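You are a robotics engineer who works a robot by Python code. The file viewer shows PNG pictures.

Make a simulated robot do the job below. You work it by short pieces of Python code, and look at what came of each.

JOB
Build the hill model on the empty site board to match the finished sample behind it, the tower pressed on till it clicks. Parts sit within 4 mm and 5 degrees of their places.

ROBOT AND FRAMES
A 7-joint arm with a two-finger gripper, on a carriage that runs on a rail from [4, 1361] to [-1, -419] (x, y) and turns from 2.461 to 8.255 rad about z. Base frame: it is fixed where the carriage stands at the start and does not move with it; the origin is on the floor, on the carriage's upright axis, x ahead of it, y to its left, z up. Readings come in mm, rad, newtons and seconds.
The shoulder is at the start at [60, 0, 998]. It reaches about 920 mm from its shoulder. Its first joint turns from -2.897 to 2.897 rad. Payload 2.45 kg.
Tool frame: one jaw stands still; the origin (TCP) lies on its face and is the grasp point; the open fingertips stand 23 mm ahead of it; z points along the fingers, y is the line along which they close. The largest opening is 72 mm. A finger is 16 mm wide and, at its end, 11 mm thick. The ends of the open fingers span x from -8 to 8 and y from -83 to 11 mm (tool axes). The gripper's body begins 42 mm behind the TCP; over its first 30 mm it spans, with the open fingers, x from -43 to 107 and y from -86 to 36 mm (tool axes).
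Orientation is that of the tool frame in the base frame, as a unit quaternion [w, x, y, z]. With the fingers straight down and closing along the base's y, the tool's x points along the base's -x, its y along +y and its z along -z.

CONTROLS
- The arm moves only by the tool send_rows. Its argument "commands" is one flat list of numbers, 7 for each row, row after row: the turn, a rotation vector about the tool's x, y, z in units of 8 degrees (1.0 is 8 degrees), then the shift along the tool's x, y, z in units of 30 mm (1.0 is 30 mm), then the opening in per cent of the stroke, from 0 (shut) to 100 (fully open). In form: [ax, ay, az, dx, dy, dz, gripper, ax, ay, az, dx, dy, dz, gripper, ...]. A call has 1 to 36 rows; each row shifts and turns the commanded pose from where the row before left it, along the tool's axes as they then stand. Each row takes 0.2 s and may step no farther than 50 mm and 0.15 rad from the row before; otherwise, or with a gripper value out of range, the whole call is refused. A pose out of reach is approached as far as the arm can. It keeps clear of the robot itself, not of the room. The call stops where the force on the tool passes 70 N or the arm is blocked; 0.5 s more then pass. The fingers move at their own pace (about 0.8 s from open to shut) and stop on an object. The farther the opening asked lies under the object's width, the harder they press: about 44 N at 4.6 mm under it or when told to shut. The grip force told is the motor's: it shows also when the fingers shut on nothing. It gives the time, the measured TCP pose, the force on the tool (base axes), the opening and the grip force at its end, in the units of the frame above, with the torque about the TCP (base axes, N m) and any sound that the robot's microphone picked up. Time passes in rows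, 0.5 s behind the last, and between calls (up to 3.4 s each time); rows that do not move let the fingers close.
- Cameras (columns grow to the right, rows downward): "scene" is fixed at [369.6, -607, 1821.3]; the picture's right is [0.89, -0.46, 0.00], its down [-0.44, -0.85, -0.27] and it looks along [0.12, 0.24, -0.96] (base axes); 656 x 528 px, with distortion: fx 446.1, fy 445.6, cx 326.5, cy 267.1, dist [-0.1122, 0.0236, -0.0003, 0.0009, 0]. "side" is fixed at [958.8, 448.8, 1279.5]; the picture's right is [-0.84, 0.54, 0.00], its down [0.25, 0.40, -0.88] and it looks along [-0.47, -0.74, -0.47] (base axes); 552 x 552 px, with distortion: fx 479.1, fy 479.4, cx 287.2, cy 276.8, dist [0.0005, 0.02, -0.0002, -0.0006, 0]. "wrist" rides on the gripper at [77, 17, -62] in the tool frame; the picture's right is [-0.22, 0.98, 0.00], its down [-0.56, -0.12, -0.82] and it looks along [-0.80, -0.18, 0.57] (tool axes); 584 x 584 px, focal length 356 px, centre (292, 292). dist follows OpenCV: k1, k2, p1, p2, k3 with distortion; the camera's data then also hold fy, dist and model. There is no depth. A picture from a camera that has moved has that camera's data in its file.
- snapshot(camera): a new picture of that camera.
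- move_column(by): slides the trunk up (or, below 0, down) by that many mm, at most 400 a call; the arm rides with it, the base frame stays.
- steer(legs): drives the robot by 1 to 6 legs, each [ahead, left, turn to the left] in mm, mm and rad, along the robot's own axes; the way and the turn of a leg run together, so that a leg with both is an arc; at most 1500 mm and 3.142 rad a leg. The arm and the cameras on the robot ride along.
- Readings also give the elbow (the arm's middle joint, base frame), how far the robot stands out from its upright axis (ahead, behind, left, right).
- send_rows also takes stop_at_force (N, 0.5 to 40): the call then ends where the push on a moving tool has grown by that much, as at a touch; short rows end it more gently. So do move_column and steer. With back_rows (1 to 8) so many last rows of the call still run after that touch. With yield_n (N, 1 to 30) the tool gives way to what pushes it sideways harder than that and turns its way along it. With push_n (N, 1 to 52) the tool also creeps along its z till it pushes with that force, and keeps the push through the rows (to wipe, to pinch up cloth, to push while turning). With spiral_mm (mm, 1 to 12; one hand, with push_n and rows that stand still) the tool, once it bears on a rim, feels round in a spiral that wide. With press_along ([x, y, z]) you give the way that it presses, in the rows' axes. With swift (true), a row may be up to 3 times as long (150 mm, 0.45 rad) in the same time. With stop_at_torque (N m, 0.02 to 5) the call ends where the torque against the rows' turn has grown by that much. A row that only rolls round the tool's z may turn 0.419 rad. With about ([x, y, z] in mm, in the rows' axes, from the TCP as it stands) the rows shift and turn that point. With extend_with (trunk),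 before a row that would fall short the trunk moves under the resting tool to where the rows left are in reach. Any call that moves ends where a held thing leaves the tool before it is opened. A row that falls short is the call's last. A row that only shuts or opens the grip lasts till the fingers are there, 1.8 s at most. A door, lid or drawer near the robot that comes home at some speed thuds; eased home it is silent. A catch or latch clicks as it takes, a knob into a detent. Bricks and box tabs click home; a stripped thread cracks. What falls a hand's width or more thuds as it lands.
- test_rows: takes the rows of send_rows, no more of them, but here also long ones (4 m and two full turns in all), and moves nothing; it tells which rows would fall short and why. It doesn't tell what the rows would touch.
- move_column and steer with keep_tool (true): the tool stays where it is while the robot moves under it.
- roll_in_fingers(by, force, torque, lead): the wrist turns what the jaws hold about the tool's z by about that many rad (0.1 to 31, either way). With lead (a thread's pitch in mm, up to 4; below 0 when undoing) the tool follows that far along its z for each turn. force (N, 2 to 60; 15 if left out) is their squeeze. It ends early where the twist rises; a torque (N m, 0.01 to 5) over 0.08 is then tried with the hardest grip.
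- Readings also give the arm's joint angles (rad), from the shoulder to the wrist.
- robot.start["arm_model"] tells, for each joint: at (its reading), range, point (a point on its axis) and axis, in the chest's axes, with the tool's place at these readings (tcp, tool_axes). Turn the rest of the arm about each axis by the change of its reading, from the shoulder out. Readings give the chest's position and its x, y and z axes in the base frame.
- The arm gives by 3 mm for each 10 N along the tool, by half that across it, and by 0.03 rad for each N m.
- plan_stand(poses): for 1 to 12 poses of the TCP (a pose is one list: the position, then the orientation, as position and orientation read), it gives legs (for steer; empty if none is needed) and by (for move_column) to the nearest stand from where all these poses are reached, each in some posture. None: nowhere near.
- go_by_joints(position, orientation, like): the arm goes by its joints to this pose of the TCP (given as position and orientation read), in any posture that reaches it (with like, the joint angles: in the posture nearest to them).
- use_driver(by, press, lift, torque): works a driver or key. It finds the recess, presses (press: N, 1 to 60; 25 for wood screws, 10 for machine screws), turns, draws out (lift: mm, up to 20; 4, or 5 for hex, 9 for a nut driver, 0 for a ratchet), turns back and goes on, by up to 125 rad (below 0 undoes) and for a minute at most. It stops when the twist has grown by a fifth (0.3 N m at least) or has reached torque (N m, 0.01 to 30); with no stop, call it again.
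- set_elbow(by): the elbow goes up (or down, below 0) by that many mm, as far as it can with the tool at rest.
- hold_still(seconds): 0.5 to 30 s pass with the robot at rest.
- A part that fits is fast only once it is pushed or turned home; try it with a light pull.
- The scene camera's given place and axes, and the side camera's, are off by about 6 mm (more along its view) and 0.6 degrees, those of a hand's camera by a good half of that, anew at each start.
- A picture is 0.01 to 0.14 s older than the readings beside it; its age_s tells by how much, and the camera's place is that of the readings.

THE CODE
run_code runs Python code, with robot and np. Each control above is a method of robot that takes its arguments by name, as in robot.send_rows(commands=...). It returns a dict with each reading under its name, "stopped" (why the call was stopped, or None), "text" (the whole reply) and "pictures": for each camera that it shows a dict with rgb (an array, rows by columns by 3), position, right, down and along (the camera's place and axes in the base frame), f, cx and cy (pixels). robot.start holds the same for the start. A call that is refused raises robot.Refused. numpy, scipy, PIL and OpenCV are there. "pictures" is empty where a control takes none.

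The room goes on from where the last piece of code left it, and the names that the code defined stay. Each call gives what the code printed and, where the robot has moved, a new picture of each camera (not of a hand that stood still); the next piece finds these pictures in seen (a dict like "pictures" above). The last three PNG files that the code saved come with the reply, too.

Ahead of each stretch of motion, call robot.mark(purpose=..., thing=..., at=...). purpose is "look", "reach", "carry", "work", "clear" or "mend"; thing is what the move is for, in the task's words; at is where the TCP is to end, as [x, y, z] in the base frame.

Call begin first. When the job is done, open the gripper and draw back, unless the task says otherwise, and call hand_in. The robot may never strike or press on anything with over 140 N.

Request:
begin()

```text
The code runs in /workdir/runs/start0.
time_s: 0.0
position: [176.4, -394.0, 1065.0]
orientation: [0.0, 0.0, 1.0, 0.0]
contact_force: [-0.4, 1.3, -0.6]
torque: [0.02, -0.03, -0.01]
width: 72.1
grasp_force: 0.2
joint angles: [1.285, 0.197, 0.002, 1.943, -0.323, 1.176, -1.604]
elbow: [95.2, -113.1, 1385.9]
trunk travel left (down, up): [-481.0, 109.0]
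robot x, y, heading: [-0.7, 2.6, -0.001]
stands out: [234.0, 228.0, 1571.0, 630.0]
chest position: [-0.7, 0.3, 997.9]
chest axes: [[1.0, 0.0, 0.0], [0.0, 1.0, 0.0], [0.0, 0.0, 1.0]]
at 0 s; pictures: scene, wrist, side
```

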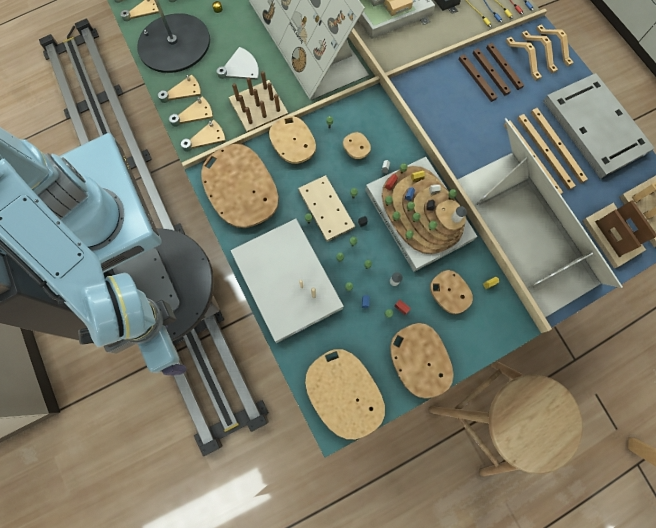

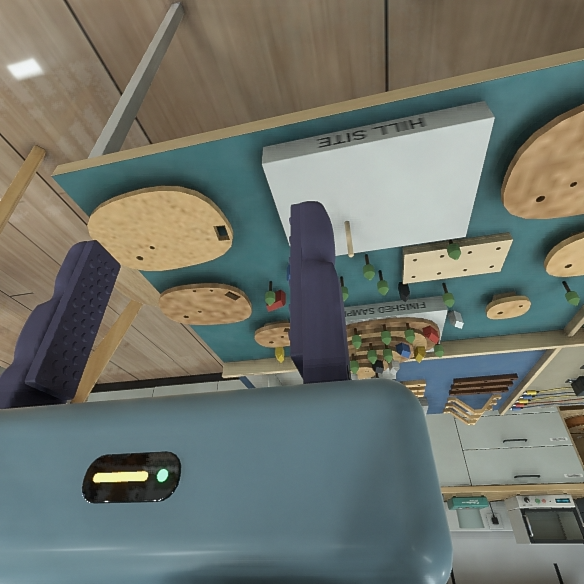

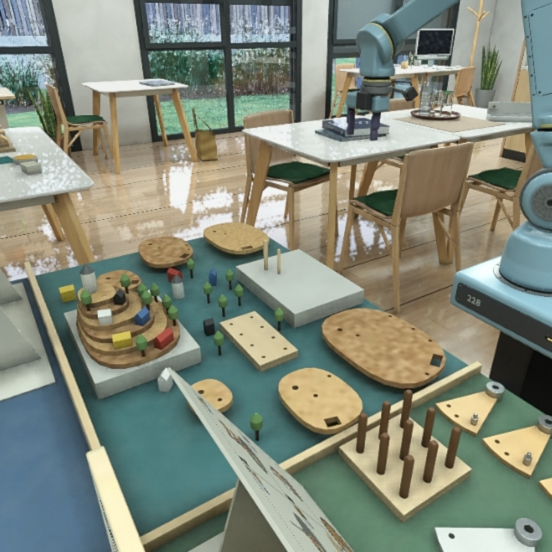

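```python
import numpy as np, cv2
from PIL import Image
S=robot.start
print({k:(v if k!='pictures' else list(v.keys())) for k,v in S.items()})
for k,p in S['pictures'].items():
    print(k,{a:(b if a!='rgb' else b.shape) for a,b in p.items()})
def crop(p,x0,y0,x1,y1,s,name):
    im=p['rgb'][y0:y1,x0:x1]
    im=cv2.resize(im,None,fx=s,fy=s,interpolation=cv2.INTER_CUBIC)
    Image.fromarray(im).save(name)
crop(S['pictures']['scene'],180,90,520,460,3,'a.png')
crop(S['pictures']['side'],30,200,460,460,3,'b.png')
crop(S['pictures']['scene'],355,145,495,285,8,'c.png')
```

```text
{'stopped': None, 'text': 'time_s: 0.0\nposition: [176.4, -394.0, 1065.0]\norientation: [0.0, 0.0, 1.0, 0.0]\ncontact_force: [-0.4, 1.3, -0.6]\ntorque: [0.02, -0.03, -0.01]\nwidth: 72.1\ngrasp_force: 0.2\njoint angles: [1.285, 0.197, 0.002, 1.943, -0.323, 1.176, -1.604]\nelbow: [95.2, -113.1, 1385.9]\ntrunk travel left (down, up): [-481.0, 109.0]\nrobot x, y, heading: [-0.7, 2.6, -0.001]\nstands out: [234.0, 228.0, 1571.0, 630.0]\nchest position: [-0.7, 0.3, 997.9]\nchest axes: [[1.0, 0.0, 0.0], [0.0, 1.0, 0.0], [0.0, 0.0, 1.0]]', 'time_s': 0.0, 'position': [176.4, -394.0, 1065.0], 'orientation': [0.0, 0.0, 1.0, 0.0], 'contact_force': [-0.4, 1.3, -0.6], 'torque': [0.02, -0.03, -0.01], 'width': 72.1, 'grasp_force': 0.2, 'joint angles': [1.285, 0.197, 0.002, 1.943, -0.323, 1.176, -1.604], 'elbow': [95.2, -113.1, 1385.9], 'trunk travel left (down, up)': [-481.0, 109.0], 'robot x, y, heading': [-0.7, 2.6, -0.001], 'stands out': [234.0, 228.0, 1571.0, 630.0], 'chest position': [-0.7, 0.3, 997.9], 'chest axes': [[1.0, 0.0, 0.0], [0.0, 1.0, 0.0], [0.0, 0.0, 1.0]], 'pictures': ['scene', 'wrist', 'side'], 'arm_model': {'at': [1.28474, 0.19722, 0.00209, 1.94203, -0.32236, 1.17635, -1.60431], 'range': [[-2.86234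, 2.86234], [-1.46608, 2.05949], [-2.56563, 2.56563], [0.03491, 2.56563], [-2.86234, 2.86234], [-2.86234, 2.86234], [-3.00197, 3.00197]], 'point': [[60.0, 0.0, -168.4], [60.0, 0.0, 0.0], [66.7, -22.9, 119.4], [93.1, -112.3, 390.5], [123.8, -215.8, 366.9], [176.7, -393.9, 248.3], [176.7, -393.9, 178.3]], 'axis': [[0.0, 0.0, -1.0], [0.9593, 0.2822, 0.0], [0.0553, -0.1879, 0.9806], [0.9587, 0.2843, 0.0004], [0.2398, -0.8079, -0.5383], [0.8655, -0.029, -0.5001], [0.0001, 0.0, -1.0]], 'slides': [False, False, False, False, False, False, False], 'tcp': [176.7, -393.9, 66.7], 'tool_axes': [[-1.0, 0.0, -0.0001], [0.0, 1.0, 0.0], [0.0001, 0.0, -1.0]]}}
scene {'position': array([ 369.6, -607. , 1821.3]), 'right': array([ 0.8883, -0.4592,  0.    ]), 'down': array([-0.442 , -0.8549, -0.2716]), 'along': array([ 0.1247,  0.2412, -0.9624]), 'f': 446.1, 'cx': 326.5, 'cy': 267.1, 'fy': 445.6, 'dist': array([-0.1122,  0.0236, -0.0003,  0.0009,  0.    ]), 'model': 'radial', 'age_s': 0.028, 'rgb': (528, 656, 3)}
wrist {'position': array([ 100.4, -377.5, 1128.9]), 'right': array([2.180e-01, 9.759e-01, 6.000e-04]), 'down': array([ 0.5602, -0.1256,  0.8187]), 'along': array([ 0.7991, -0.1783, -0.5741]), 'f': 356.4, 'cx': 292.0, 'cy': 292.0, 'age_s': 0.04, 'rgb': (584, 584, 3)}
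side {'position': array([ 958.8,  448.8, 1279.5]), 'right': array([-0.8429,  0.5381,  0.    ]), 'down': array([ 0.2546,  0.3989, -0.8809]), 'along': array([-0.474 , -0.7425, -0.4732]), 'f': 479.1, 'cx': 287.2, 'cy': 276.8, 'fy': 479.4, 'dist': array([ 0.0005,  0.02  , -0.0002, -0.0006,  0.    ]), 'model': 'radial', 'age_s': 0.047, 'rgb': (552, 552, 3)}
at 0 s; pictures: a.png, b.png, c.png
```

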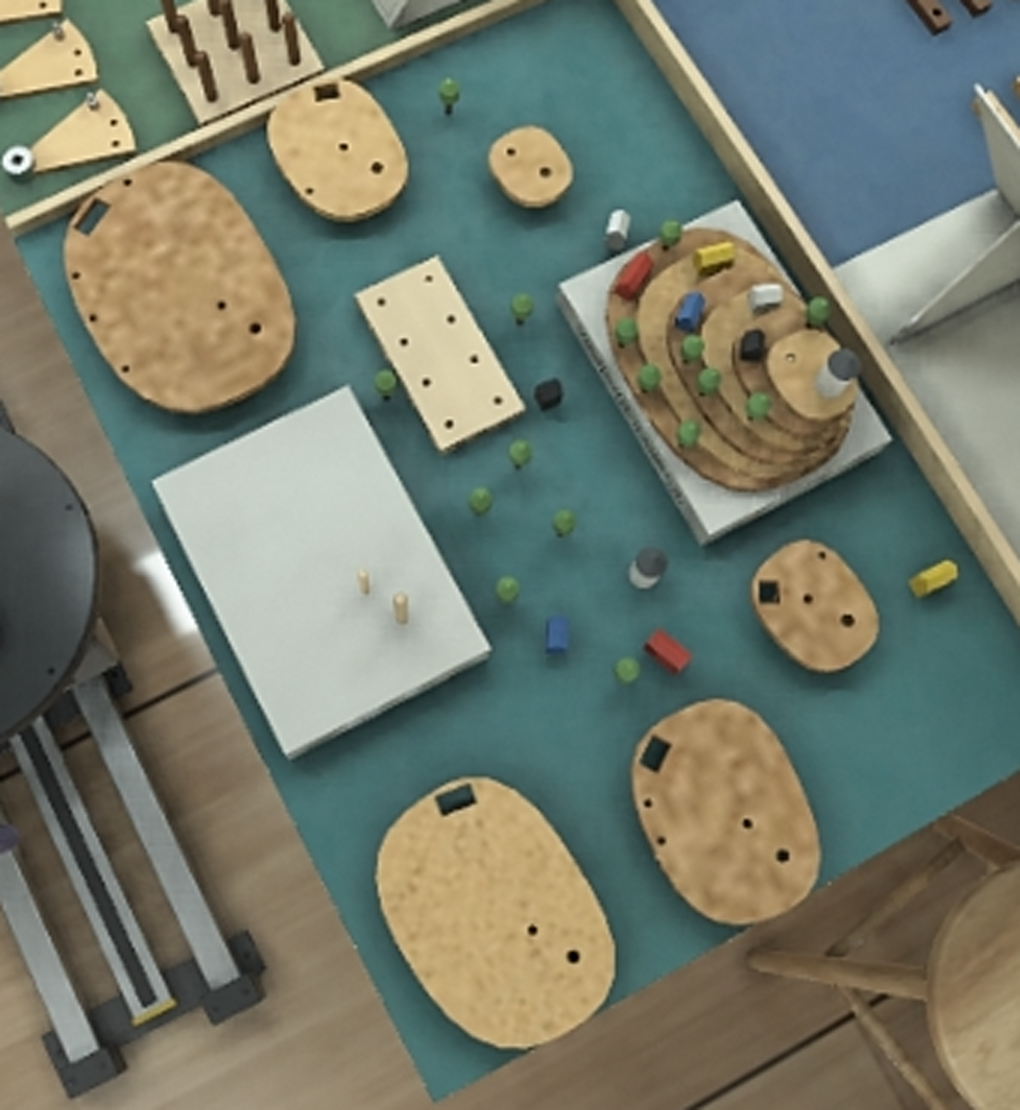

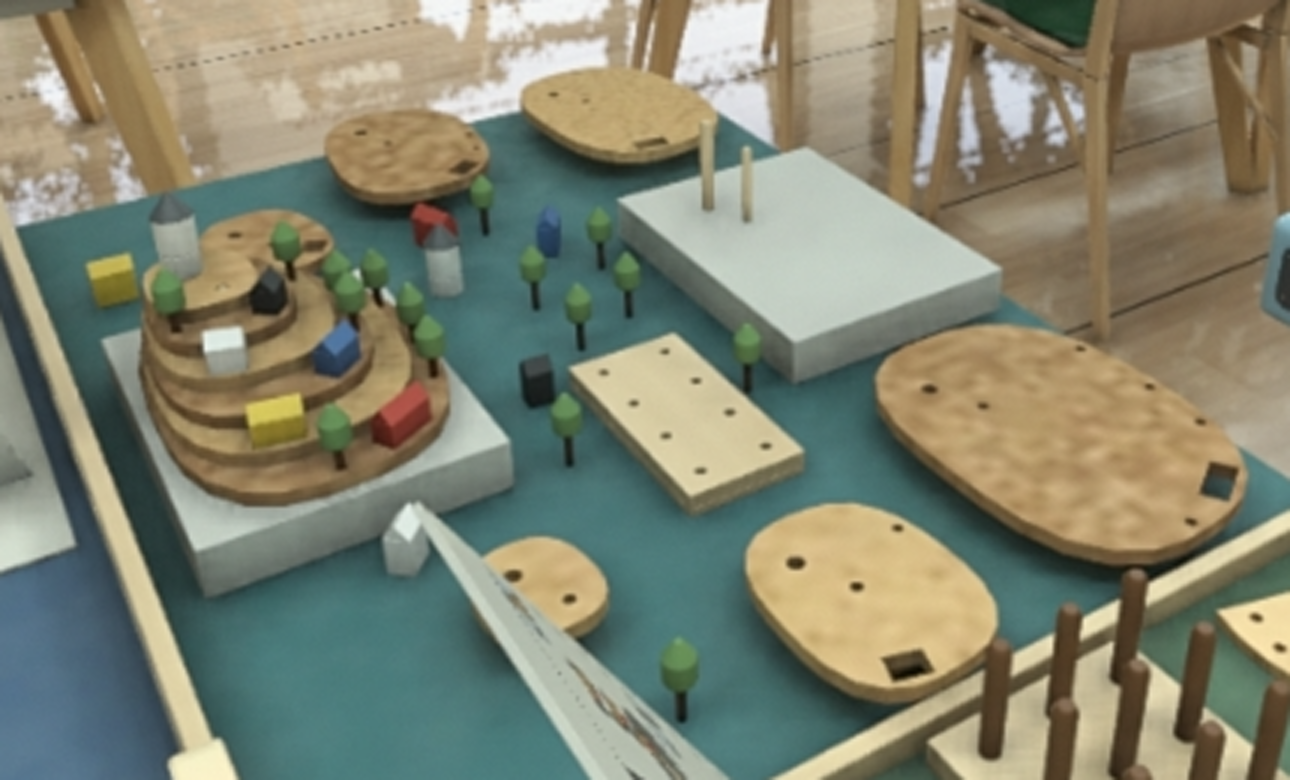

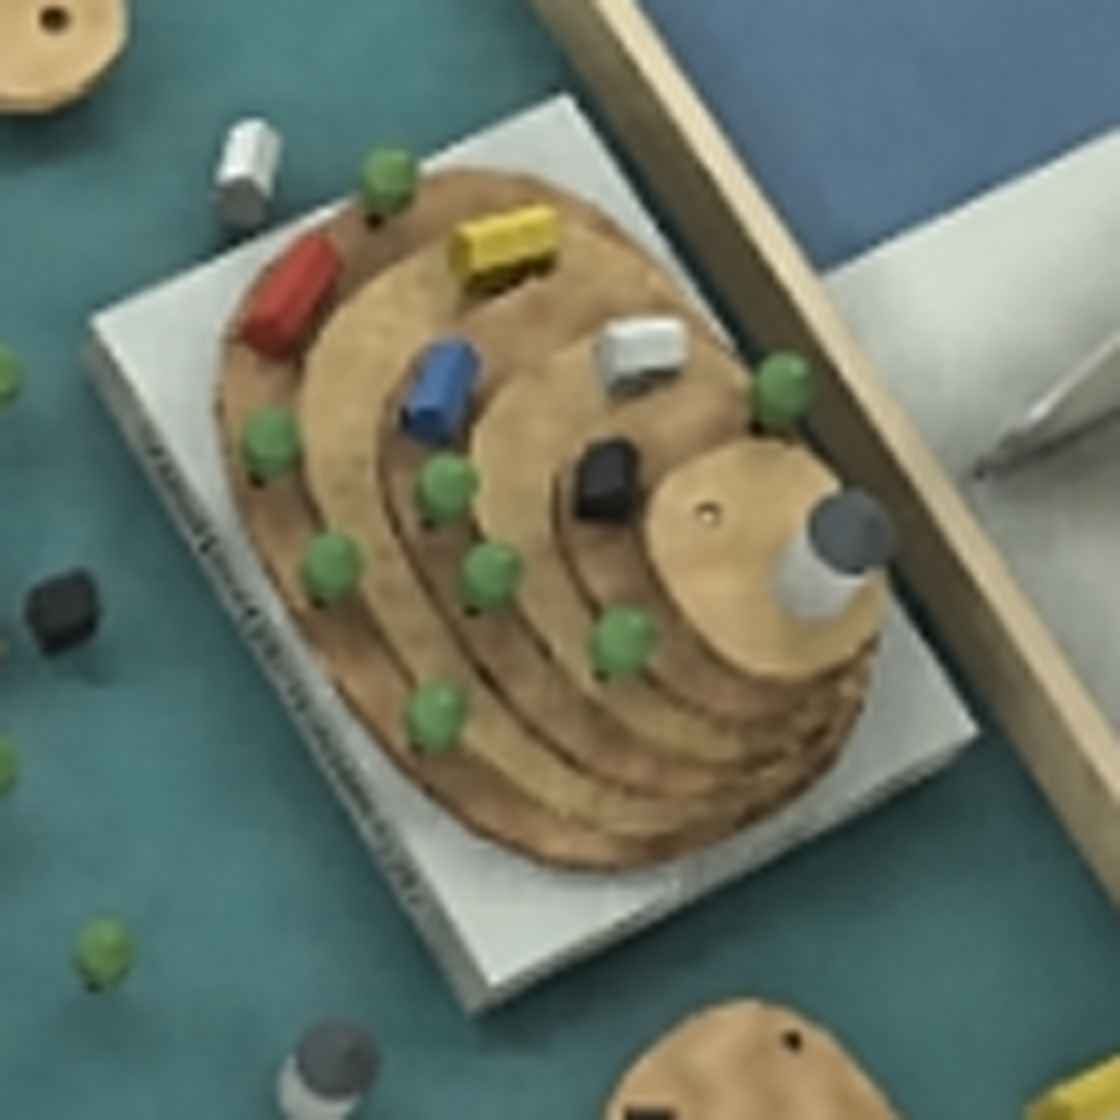

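```python
def avg(cam,n=8):
    ims=[]
    for i in range(n):
        r=robot.snapshot(camera=cam)
        p=r['pictures'][cam]
        ims.append(p['rgb'].astype(np.float32))
    p=dict(p); p['f32']=np.mean(ims,0); p['rgb']=np.clip(p['f32']+.5,0,255).astype(np.uint8)
    return p
sc0=avg('scene'); sd0=avg('side'); w0=avg('wrist')
print(np.abs(sc0['f32']-S['pictures']['scene']['rgb']).mean())
def crop(p,x0,y0,x1,y1,s,name,grid=0):
    im=p['rgb'][y0:y1,x0:x1]
    im=cv2.resize(im,None,fx=s,fy=s,interpolation=cv2.INTER_LANCZOS4).copy()
    if grid:
        for x in range((x0//grid+1)*grid,x1,grid):
            X=int((x-x0+.5)*s); cv2.line(im,(X,0),(X,8),(255,255,0),1); cv2.putText(im,str(x),(X-12,20),0,0.4,(255,255,0),1)
        for y in range((y0//grid+1)*grid,y1,grid):
            Y=int((y-y0+.5)*s); cv2.line(im,(0,Y),(8,Y),(255,255,0),1); cv2.putText(im,str(y),(10,Y+4),0,0.4,(255,255,0),1)
    Image.fromarray(im).save(name)
crop(w0,60,150,330,380,5,'a.png',20)
crop(w0,320,90,584,400,4,'b.png',20)
crop(sd0,50,230,250,410,6,'c.png',20)
```

```text
0.64851266
at 0 s; pictures: a.png, b.png, c.png
```

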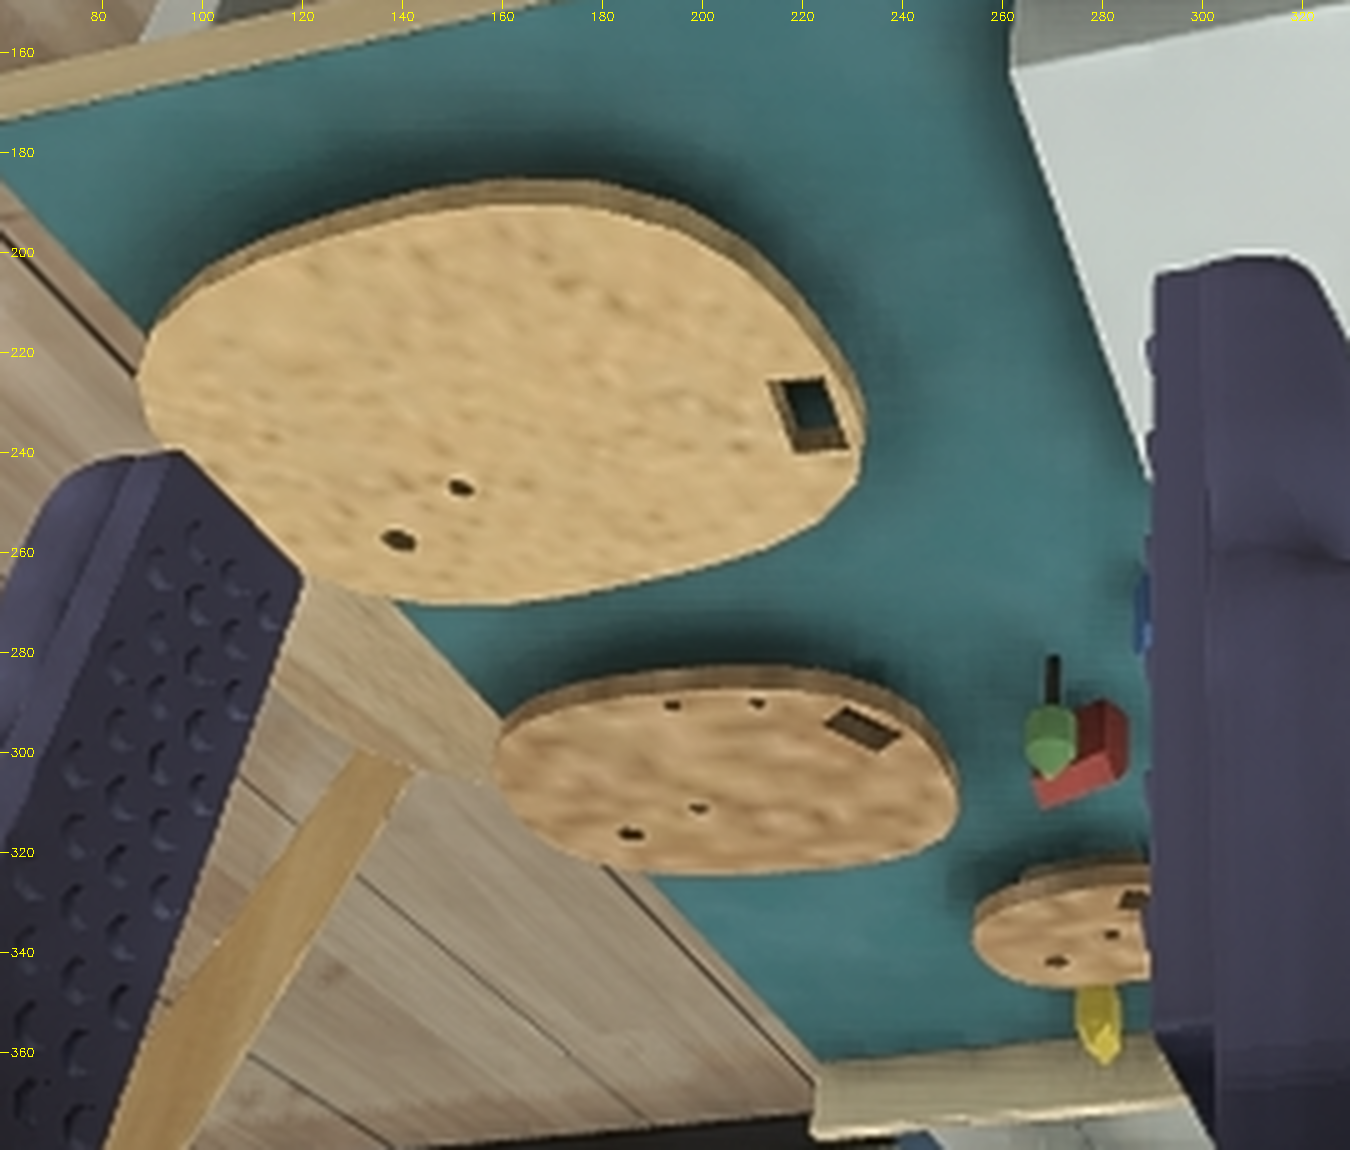

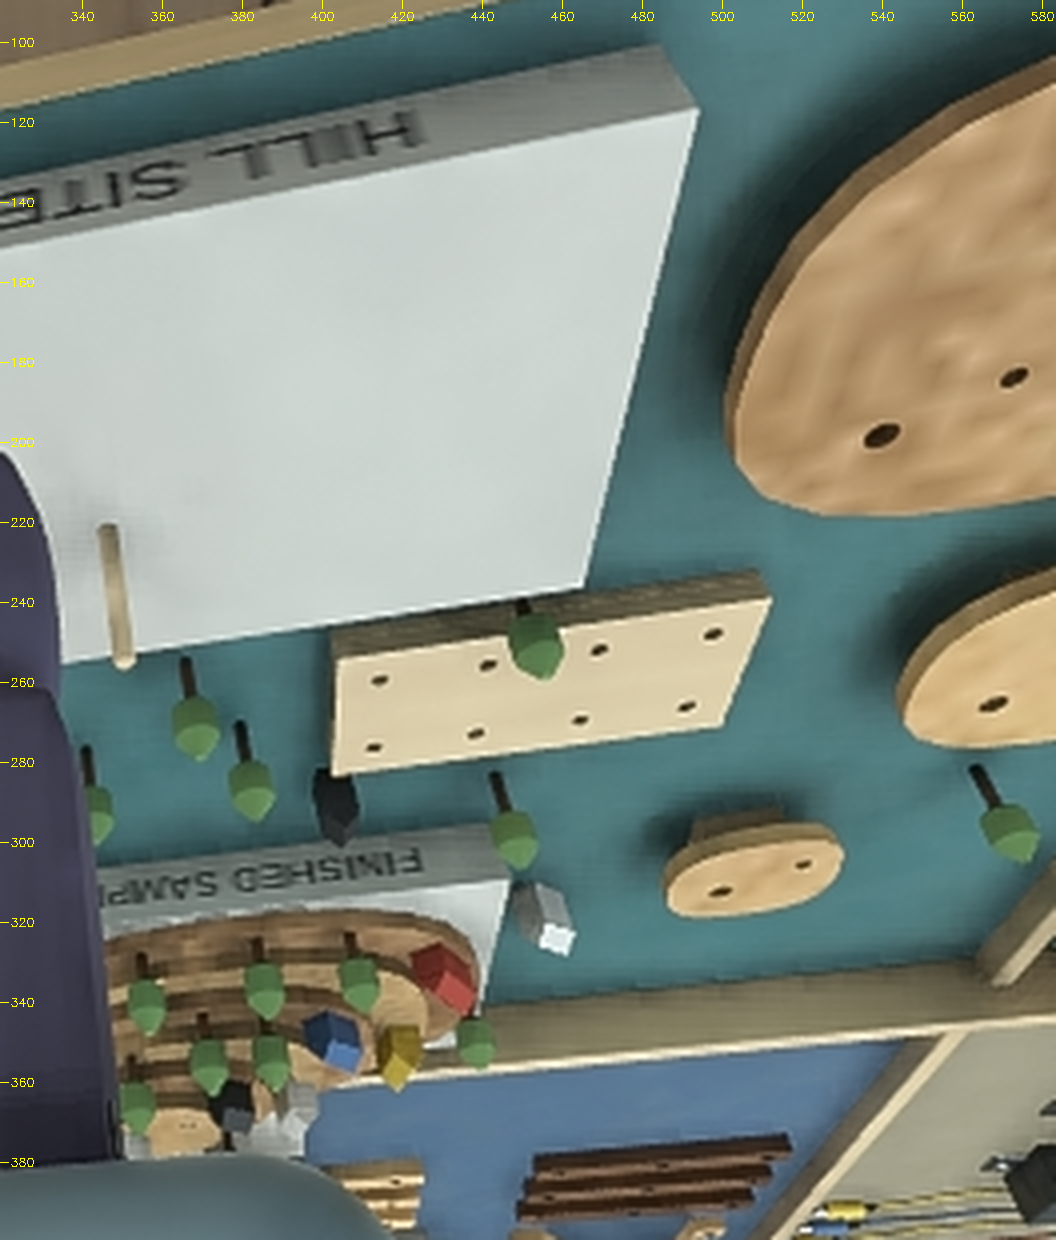

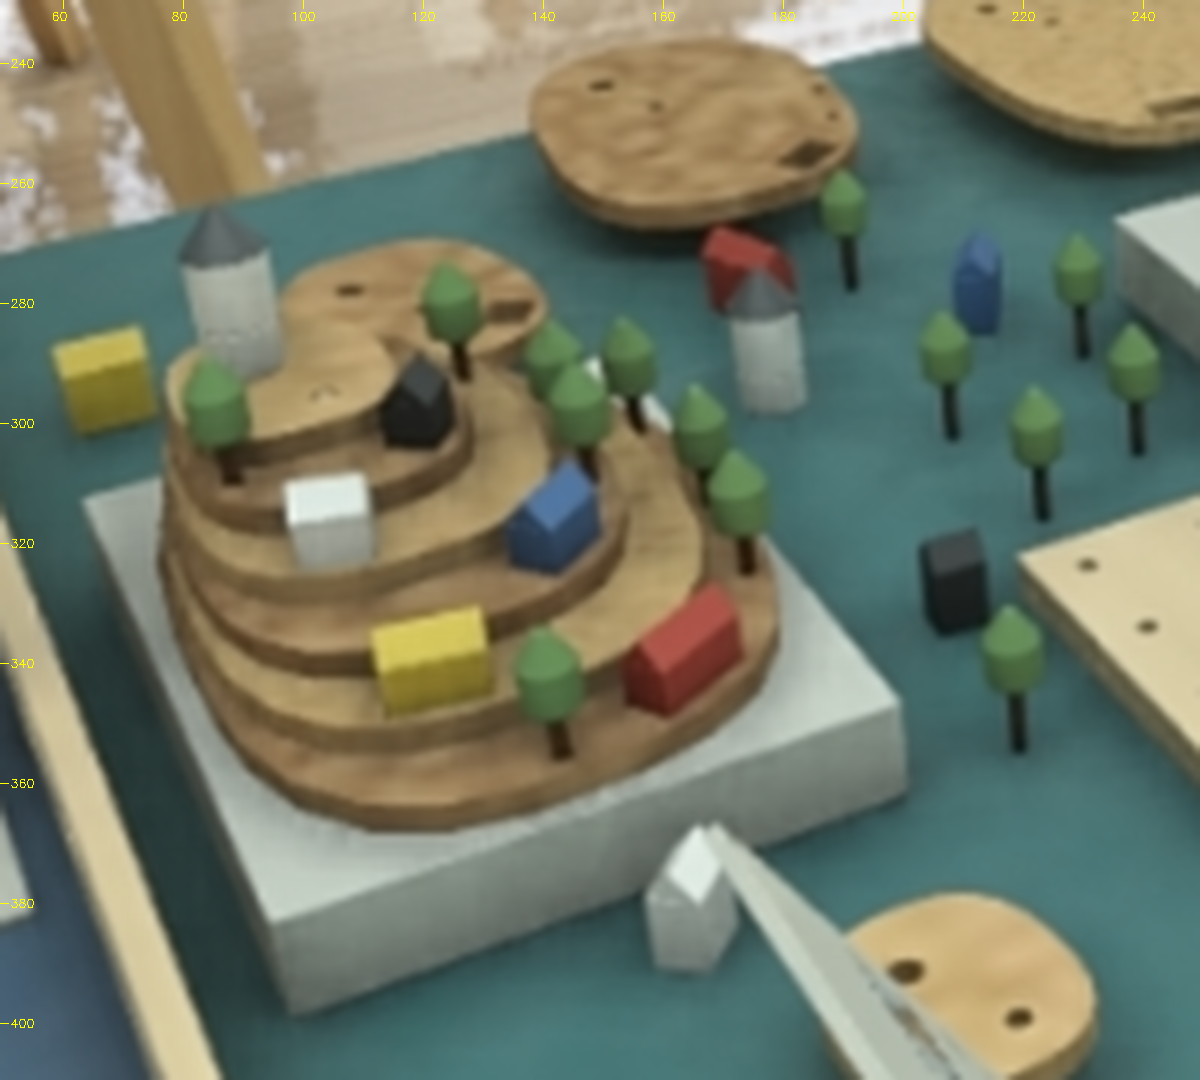

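```python
from scipy.spatial.transform import Rotation as Rot
from scipy.optimize import least_squares
def Rcam(p):
    M=np.array([p['right'],p['down'],p['along']],float)
    u,s,vt=np.linalg.svd(M); return u@vt
def proj(p,X):
    X=np.atleast_2d(np.array(X,float)); c=(X-p['position'])@Rcam(p).T
    x=c[:,0]/c[:,2]; y=c[:,1]/c[:,2]
    if 'dist' in p:
        k1,k2,p1,p2,k3=p['dist']; r2=x*x+y*y; d=1+k1*r2+k2*r2*r2+k3*r2**3
        x,y=x*d+2*p1*x*y+p2*(r2+2*x*x), y*d+p1*(r2+2*y*y)+2*p2*x*y
    return np.stack([p['f']*x+p['cx'],p.get('fy',p['f'])*y+p['cy']],1)
def ray(p,uv):
    uv=np.atleast_2d(np.array(uv,float))
    K=np.array([[p['f'],0,p['cx']],[0,p.get('fy',p['f']),p['cy']],[0,0,1]])
    n=cv2.undistortPoints(uv[:,None,:],K,np.array(p.get('dist',np.zeros(5)),float))[:,0,:]
    d=np.c_[n,np.ones(len(n))]@Rcam(p); return d/np.linalg.norm(d,axis=1)[:,None]
def onz(p,uv,z):
    d=ray(p,uv); t=(z-p['position'][2])/d[:,2]; return (p['position']+d*t[:,None]).squeeze()
def tri(obs):
    A=np.zeros((3,3)); b=np.zeros(3)
    for p,uv in obs:
        d=ray(p,uv)[0]; M=np.eye(3)-np.outer(d,d); A+=M; b+=M@p['position']
    X=np.linalg.solve(A,b)
    return X,[np.round(proj(p,X)[0]-uv,1).tolist() for p,uv in obs]
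def blob(p,uv,r=4):
    g=p['rgb'].astype(float)[...,0]
    u,v=uv
    for it in range(3):
        x0,y0=int(round(u)),int(round(v))
        w=g[y0-r:y0+r+1,x0-r:x0+r+1]
        bg=np.median(np.r_[w[0],w[-1],w[:,0],w[:,-1]]); mn=w.min()
        a=np.clip((bg-w)-0.25*(bg-mn),0,None)
        yy,xx=np.mgrid[-r:r+1,-r:r+1]
        u=x0+(a*xx).sum()/a.sum(); v=y0+(a*yy).sum()/a.sum()
    return np.array([u,v])
np.set_printoptions(precision=1,suppress=True,linewidth=160)
crop(sc0,190,110,390,260,6,'a.png',10)
crop(sc0,225,215,510,450,4.5,'b.png',10)
crop(sd0,190,210,460,450,5,'c.png',10)
```

```text
at 0 s; pictures: a.png, b.png, c.png
```

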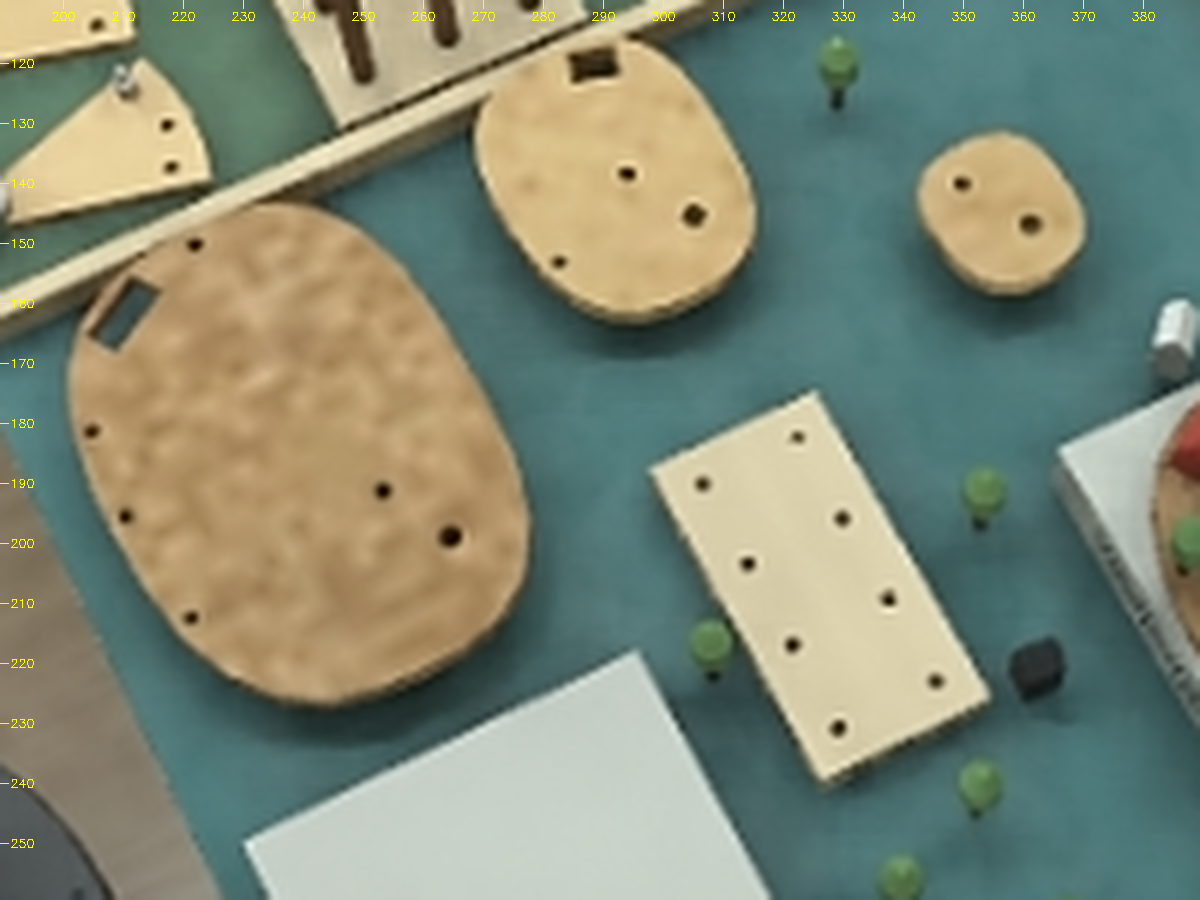

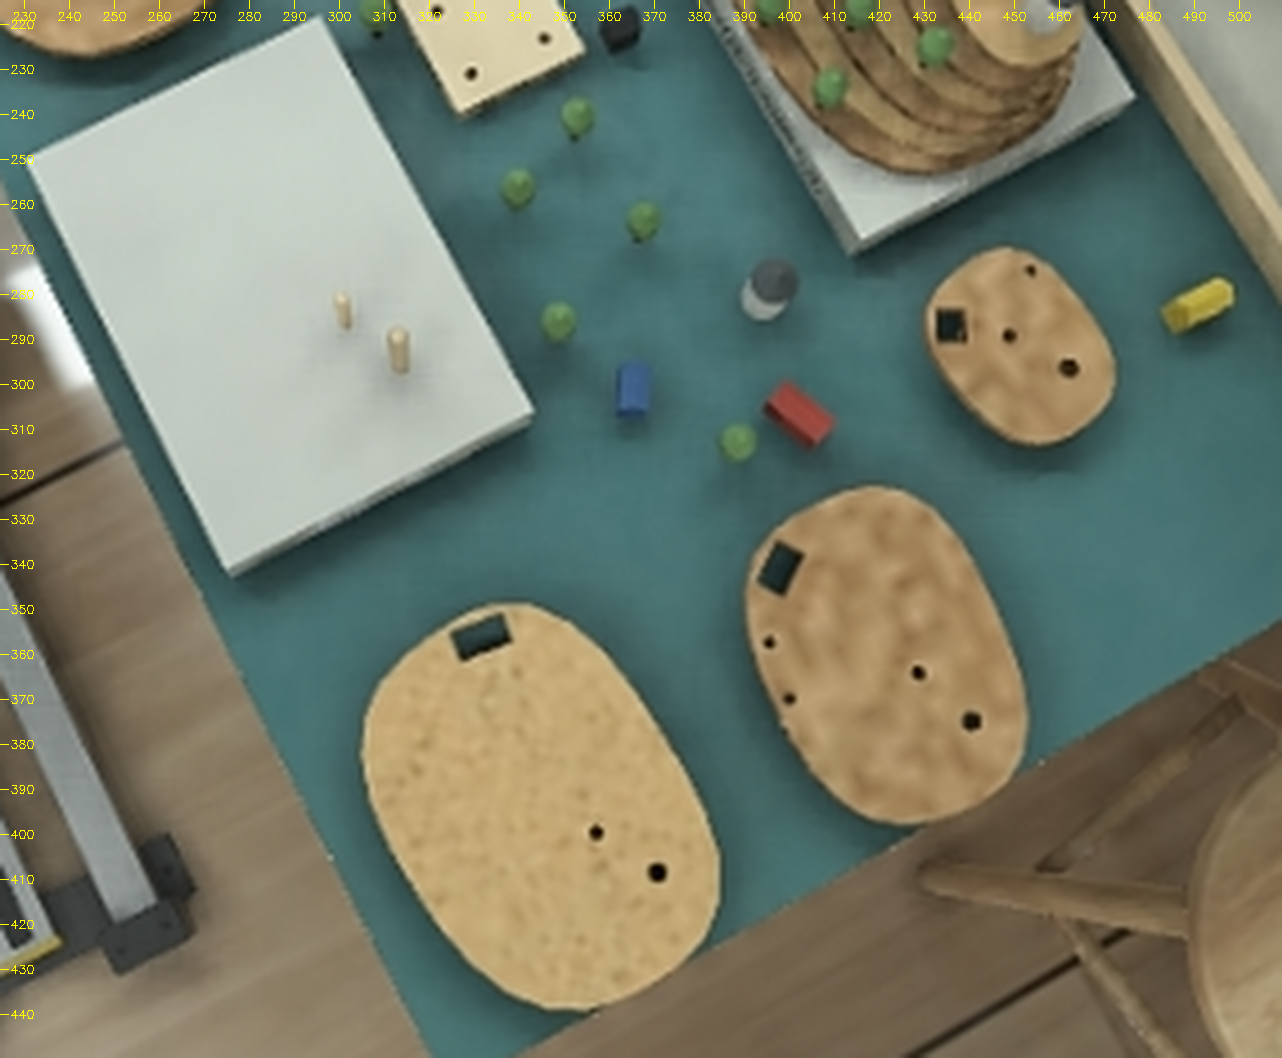

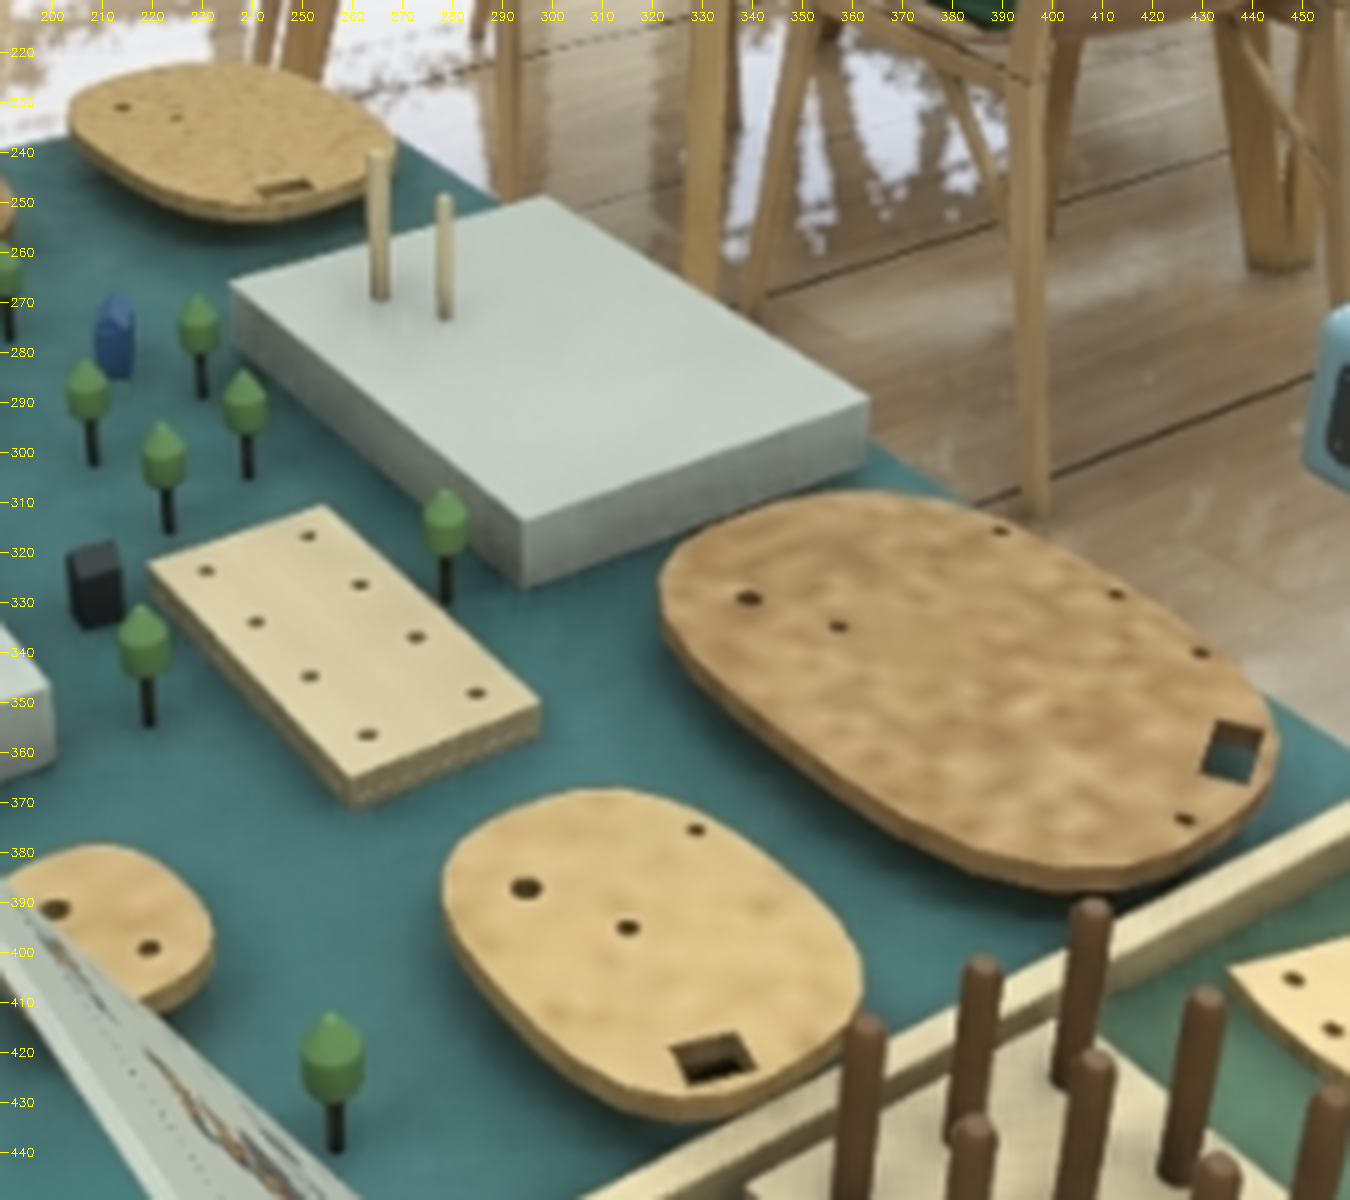

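```python
# name: (scene, side, wrist)
F={
'r1':((306.5,190),(284.8,348.3),(497.7,248)),
'r2':((314,203.3),(272.8,337),(469.3,251.8)),
'r3':((321.5,217),(261.6,326.5),(441.5,255.6)),
'r4':((329.2,230.8),(251.2,316.8),(414.3,259.4)),
'r5':((322.3,182.3),(263,356.5),(491,266)),
'r6':((329.8,196),(251.6,344.8),(464.6,269.4)),
'r7':((337.5,209.3),(240.8,334),(438.4,272.8)),
'r8':((345.3,223),(230.8,323.8),(412.8,276.3)),
'P1a':((264.4,199),(339.4,329.2),(539.8,198.2)),
'P1b':((253.2,191.2),(357.4,334.8),(573,183.6)),
'P1t1':((221.9,150.2),(426.6,373.4),None),
'P1t2':((204.7,181.3),(429.8,340),None),
'P1t3':((210.3,195.5),(412.8,328.4),None),
'P1t4':((221.2,212.4),(389.8,315.8),None),
'P2a':((370.7,408.5),(214,231),(139.2,257.5)),
'P2b':((357.1,399.7),(224.8,233.2),(151.7,247)),
'P3a':((440.5,375),(149.7,243.7),(185.8,316.3)),
'P3b':((428.7,364.2),(158.8,247.2),(199.3,311.2)),
'P3t1':((395.6,357.4),(188,248.8),(211,290.2)),
'P3t2':((400,370),(186,244.3),(194,290.5)),
'P4a':((305,145.3),(294.8,387.2),(567.7,265.4)),
'P4b':((293.9,138.4),(315.2,395),None),
'P4t1':((282.6,153),(328.8,375.6),None),
'P5a':((462.2,296.5),(107.6,278),(270.8,341.8)),
'P5b':((448.9,289.3),None,(281.8,336.5)),
'P6a':((361.1,146.7),(200.6,391.3),(499.8,312.2)),
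'P6b':((349.8,140),(219.3,399.2),(520.2,305.5)),
}
cams0=[sc0,sd0,w0]
OBS={}
for k,v in F.items():
    OBS[k]={i:blob(cams0[i],uv,3 if not(k.endswith('a')) else 4) for i,uv in enumerate(v) if uv is not None}
    d=[np.round(OBS[k][i]-v[i],1).tolist() for i in OBS[k]]
    X,res=tri([(cams0[i],uv) for i,uv in OBS[k].items()])
    print(k,X,res,'   ',d)
```

```text
r1 [ 571.6 -145.2  755.1] [[7.4, 2.5], [6.1, -2.0], [7.6, -2.3]]     [[0.1, 0.2], [0.0, -0.0], [0.1, 0.1]]
r2 [ 571.8 -187.3  754.9] [[7.2, 2.4], [5.9, -1.9], [6.9, -2.2]]     [[0.2, 0.2], [-0.0, -0.0], [0.1, 0.2]]
r3 [ 571.7 -229.3  754.8] [[7.3, 2.3], [5.9, -1.9], [6.4, -2.2]]     [[0.1, 0.0], [-0.0, -0.0], [0.0, 0.2]]
r4 [ 571.6 -271.2  754.7] [[7.1, 2.1], [5.7, -1.9], [5.9, -2.3]]     [[0.1, 0.1], [0.0, -0.1], [0.2, 0.2]]
r5 [ 618.  -144.5  755.4] [[7.2, 2.7], [6.1, -1.8], [7.4, -1.7]]     [[0.2, 0.1], [0.1, 0.0], [0.2, 0.3]]
r6 [ 617.6 -186.8  754.9] [[7.1, 2.4], [6.1, -1.8], [6.6, -1.8]]     [[0.1, -0.0], [-0.0, -0.0], [0.1, 0.2]]
r7 [ 617.8 -228.8  754.4] [[7.0, 2.2], [5.9, -1.8], [6.0, -1.9]]     [[0.1, 0.1], [0.0, -0.1], [0.2, 0.2]]
r8 [ 617.9 -270.9  754.4] [[6.9, 2.1], [5.6, -1.8], [5.6, -2.1]]     [[0.2, 0.1], [0.1, -0.2], [0.2, 0.2]]
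P1a [ 462.9 -124.5  769.4] [[7.8, 2.7], [5.9, -2.4], [9.5, -3.7]]     [[0.2, -0.0], [0.1, 0.1], [0.1, 0.2]]
P1b [446.4 -92.2 769.8] [[8.1, 2.8], [6.1, -2.4], [10.9, -4.2]]     [[0.1, 0.1], [-0.1, 0.0], [0.1, 0.3]]
P1t1 [419.   60.  772.2] [[6.4, 1.9], [10.7, -2.4]]     [[0.1, 0.2], [-0.0, 0.1]]
P1t2 [337.7  -5.1 769.1] [[7.3, 2.2], [10.6, -2.7]]     [[-1.8, 1.6], [-0.0, 0.1]]
P1t3 [333.8 -50.5 767.6] [[7.4, 2.0], [10.2, -2.5]]     [[-2.1, 2.5], [0.2, -0.2]]
P1t4 [ 334.9 -105.9  772.1] [[6.4, 1.6], [8.3, -1.9]]     [[-3.6, 2.8], [4.1, -3.3]]
P2a [ 455.6 -694.   765.9] [[6.9, -0.1], [4.4, -1.7], [2.2, -3.6]]     [[-0.1, -0.1], [0.0, 0.0], [0.2, 0.1]]
P2b [ 437.6 -662.4  767. ] [[7.0, 0.0], [4.6, -1.7], [2.2, -3.5]]     [[-0.0, -0.1], [0.0, -0.1], [-0.0, 0.2]]
P3a [ 634.9 -703.7  765.2] [[6.1, 0.2], [4.4, -1.2], [2.5, -2.5]]     [[-0.0, -0.2], [0.2, 0.1], [0.0, 0.1]]
P3b [ 622.8 -669.3  764.1] [[6.0, 0.3], [4.1, -1.6], [2.9, -3.1]]     [[-0.1, -0.1], [0.5, 1.1], [0.0, 0.0]]
P3t1 [ 551.9 -616.9  771.5] [[3.5, 0.3], [2.9, -0.3], [1.1, -0.7]]     [[-1.1, 0.8], [6.1, -3.5], [0.6, -3.1]]
P3t2 [ 546.2 -645.9  771.1] [[5.5, -0.8], [3.4, -1.8], [1.2, -3.8]]     [[-3.4, 1.6], [5.2, -1.7], [0.4, -0.3]]
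P4a [624.2 -33.  769.7] [[7.3, 2.8], [6.8, -1.8], [8.8, -1.4]]     [[0.2, 0.2], [0.0, 0.1], [0.3, 0.3]]
P4b [606.3   5.9 773.1] [[5.9, 0.7], [10.3, -1.2]]     [[0.2, 0.1], [-0.0, 0.0]]
P4t1 [550.  -25.6 770.9] [[6.6, 0.9], [10.7, -1.5]]     [[-3.0, 3.3], [2.1, -3.0]]
P5a [ 777.3 -568.8  765.6] [[5.7, 1.0], [4.9, -0.9], [3.2, -1.7]]     [[-0.1, -0.2], [0.3, -0.1], [0.1, -0.0]]
P5b [ 738.2 -535.8  782. ] [[0.3, 2.2], [2.5, 0.6]]     [[-0.1, -0.1], [0.1, -0.0]]
P6a [ 754.6 -103.5  769.3] [[6.8, 2.5], [6.6, -1.4], [6.9, -0.8]]     [[0.1, 0.2], [-0.1, 0.4], [-0.0, 0.3]]
P6b [737.  -72.1 769.6] [[6.8, 2.6], [6.7, -1.4], [7.2, -0.7]]     [[0.0, 0.2], [0.1, -0.1], [0.2, 0.2]]
at 0 s; pictures: none, as the robot has not moved
```

```python
import time
for k in ['P1t2','P1t3','P1t4','P3t1','P3t2','P4t1','P3b']:
    for i in OBS[k]: OBS[k][i]=np.array(F[k][i],float)+0.1
extra={
'Bfl':((230.1,250.0),(363.2,289.2),(493.8,116.6)),
'Bbl':((295.6,217.9),(294.6,313.4),(465.4,236.0)),
'Bbr':((343.2,306.0),(235.4,266.2),None),
'Bfr':((275.8,342.2),(298.6,248.6),(261.6,163.8)),
'Sfl':((365.9,184.5),(199.3,346.5),(446.8,309.2)),
'Sbl':((425.8,156.4),(95.0,383.0),None),
'Sbr':((476.6,236.0),(63.3,312.7),None),
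'Sfr':((415.8,268.0),None,None),
}
for k,v in extra.items():
    o={i:np.array(uv,float) for i,uv in enumerate(v) if uv is not None}
    if len(o)>1: OBS[k]=o
def adj(p,x):
    q=dict(p); R=Rcam(p)@Rot.from_rotvec(x[3:6]).as_matrix().T
    q['position']=p['position']+x[:3]; q['right'],q['down'],q['along']=R; return q
names=list(OBS)
X0=np.array([tri([(cams0[i],uv) for i,uv in OBS[k].items()])[0] for k in names])
groups=[[k for k in names if k[0]=='r'],[k for k in names if k[0]=='P'],[k for k in names if k[0] in 'BS']]
def fun(x):
    cs=[adj(cams0[i],x[6*i:6*i+6]) for i in range(3)]
    X=x[18:].reshape(-1,3); r=[]
    for j,k in enumerate(names):
        for i,uv in OBS[k].items(): r+=list((proj(cs[i],X[j])[0]-uv)/0.3)
    for i,(a,b) in enumerate([(6,.007),(6,.007),(2.5,.004)]):
        r+=list(x[6*i:6*i+3]/a)+list(x[6*i+3:6*i+6]/b)
    for g in groups:
        z=np.array([X[names.index(k),2] for k in g]); r+=list((z-z.mean())/0.5)
    return np.array(r)
sol=least_squares(fun,np.r_[np.zeros(18),X0.ravel()],loss='soft_l1',x_scale='jac')
cs=[adj(cams0[i],sol.x[6*i:6*i+6]) for i in range(3)]
SC,SD,W0=cs
for i in range(3): print(sol.x[6*i:6*i+3],np.degrees(sol.x[6*i+3:6*i+6]).round(2).tolist())
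PT={k:sol.x[18:].reshape(-1,3)[j] for j,k in enumerate(names)}
for k in names: print(k,PT[k],[np.round(proj(cs[i],PT[k])[0]-uv,1).tolist() for i,uv in OBS[k].items()])
for n in '123456': 
    d=PT['P%sb'%n]-PT['P%sa'%n]; print(n,np.linalg.norm(d),np.degrees(np.arctan2(d[1],d[0])))
```

```text
[ 15.5  -1.1 -11.3] [-0.79, -0.32, -0.19]
[ 0.8  1.7 -2.4] [-0.32, 0.17, -0.13]
[-1.2 -0.1  1.5] [0.04, 0.04, 0.05]
r1 [ 578.5 -152.2  752.2] [[0.1, -0.0], [-0.0, -0.1], [0.0, -0.1]]
r2 [ 578.7 -194.2  752.2] [[-0.1, 0.0], [0.0, 0.0], [-0.0, 0.1]]
r3 [ 578.6 -236.4  752.2] [[0.1, 0.1], [0.1, 0.0], [0.0, 0.0]]
r4 [ 578.6 -278.5  752.3] [[0.1, 0.1], [0.0, 0.0], [0.1, 0.0]]
r5 [ 624.6 -151.9  752.3] [[0.0, 0.3], [-0.1, 0.1], [0.1, -0.0]]
r6 [ 624.4 -194.1  752.2] [[0.0, -0.0], [0.1, 0.0], [-0.0, 0.0]]
r7 [ 624.6 -236.2  752.1] [[0.1, -0.1], [0.0, -0.1], [-0.0, 0.0]]
r8 [ 624.8 -278.4  752.2] [[0.0, 0.0], [-0.1, -0.1], [0.1, -0.1]]
P1a [ 469.9 -130.5  766.2] [[-0.1, -0.0], [-0.1, -0.0], [0.0, 0.0]]
P1b [453.5 -98.1 766.3] [[0.0, 0.0], [-0.0, 0.0], [0.0, -0.0]]
P1t1 [429.   49.1 766.2] [[-0.1, -0.1], [-0.0, -0.0]]
P1t2 [353.1 -13.5 766.3] [[-0.1, 0.0], [-0.1, 0.1]]
P1t3 [350.9 -57.5 766.1] [[0.1, -0.0], [0.1, -0.1]]
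P1t4 [ 357.  -113.4  766.2] [[0.0, 0.0], [0.0, 0.0]]
P2a [ 462.1 -702.   766.1] [[0.1, 0.1], [0.1, -0.1], [0.1, -0.0]]
P2b [ 444.3 -670.4  766.4] [[0.1, 0.1], [0.1, 0.1], [0.1, -0.0]]
P3a [ 641.3 -712.   766.2] [[0.0, -0.0], [0.0, -0.0], [-0.0, -0.0]]
P3b [ 629.3 -677.9  766.2] [[-0.1, -0.1], [-0.1, 0.0], [-0.1, -0.0]]
P3t1 [ 569.1 -628.2  766.1] [[0.1, -0.2], [0.1, -0.1], [-0.1, -0.0]]
P3t2 [ 563.4 -657.9  766.2] [[-0.2, -0.1], [-0.2, -0.0], [-0.1, -0.0]]
P4a [630.7 -40.  766.2] [[-0.1, -0.1], [0.0, 0.0], [-0.1, 0.0]]
P4b [614.   -7.9 766.2] [[0.0, 0.0], [0.0, 0.0]]
P4t1 [568.1 -33.5 766.2] [[0.0, -0.0], [0.0, -0.0]]
P5a [ 783.6 -577.4  766.2] [[-0.0, 0.1], [0.0, 0.0], [0.0, 0.1]]
P5b [ 764.  -547.2  766.2] [[0.0, 0.1], [0.1, 0.0]]
P6a [ 760.9 -111.7  766.2] [[0.1, -0.0], [0.0, -0.0], [0.0, -0.1]]
P6b [743.2 -80.  766.3] [[-0.1, -0.1], [0.0, 0.0], [-0.1, -0.0]]
Bfl [ 336.6 -216.8  771.6] [[0.1, 0.1], [0.4, 0.0], [0.0, 0.1]]
Bbl [ 515.8 -215.5  771.8] [[-0.2, 0.2], [-0.2, 0.1], [0.1, -0.0]]
Bbr [ 517.1 -465.6  771.4] [[0.0, -0.1], [0.0, -0.2]]
Bfr [ 338.  -466.6  771.6] [[-0.6, -0.9], [-0.3, 0.1], [-0.2, 0.0]]
Sfl [ 716.9 -215.8  771.6] [[0.2, 0.1], [0.1, -0.0], [0.1, 0.0]]
Sbl [ 895.8 -215.2  771.7] [[-0.5, 0.1], [-0.2, 0.0]]
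Sbr [ 897.3 -464.3  771.7] [[0.3, -0.0], [0.2, 0.1]]
1 36.33006424277052 116.88113544775884
2 36.28214020710946 119.4927446493485
3 36.1166189406204 109.45467847524587
4 36.1700176057092 117.46976157383692
5 35.982292097983056 122.97030672268917
6 36.241914134265485 119.10755529983132
at 0 s; pictures: none, as the robot has not moved
```

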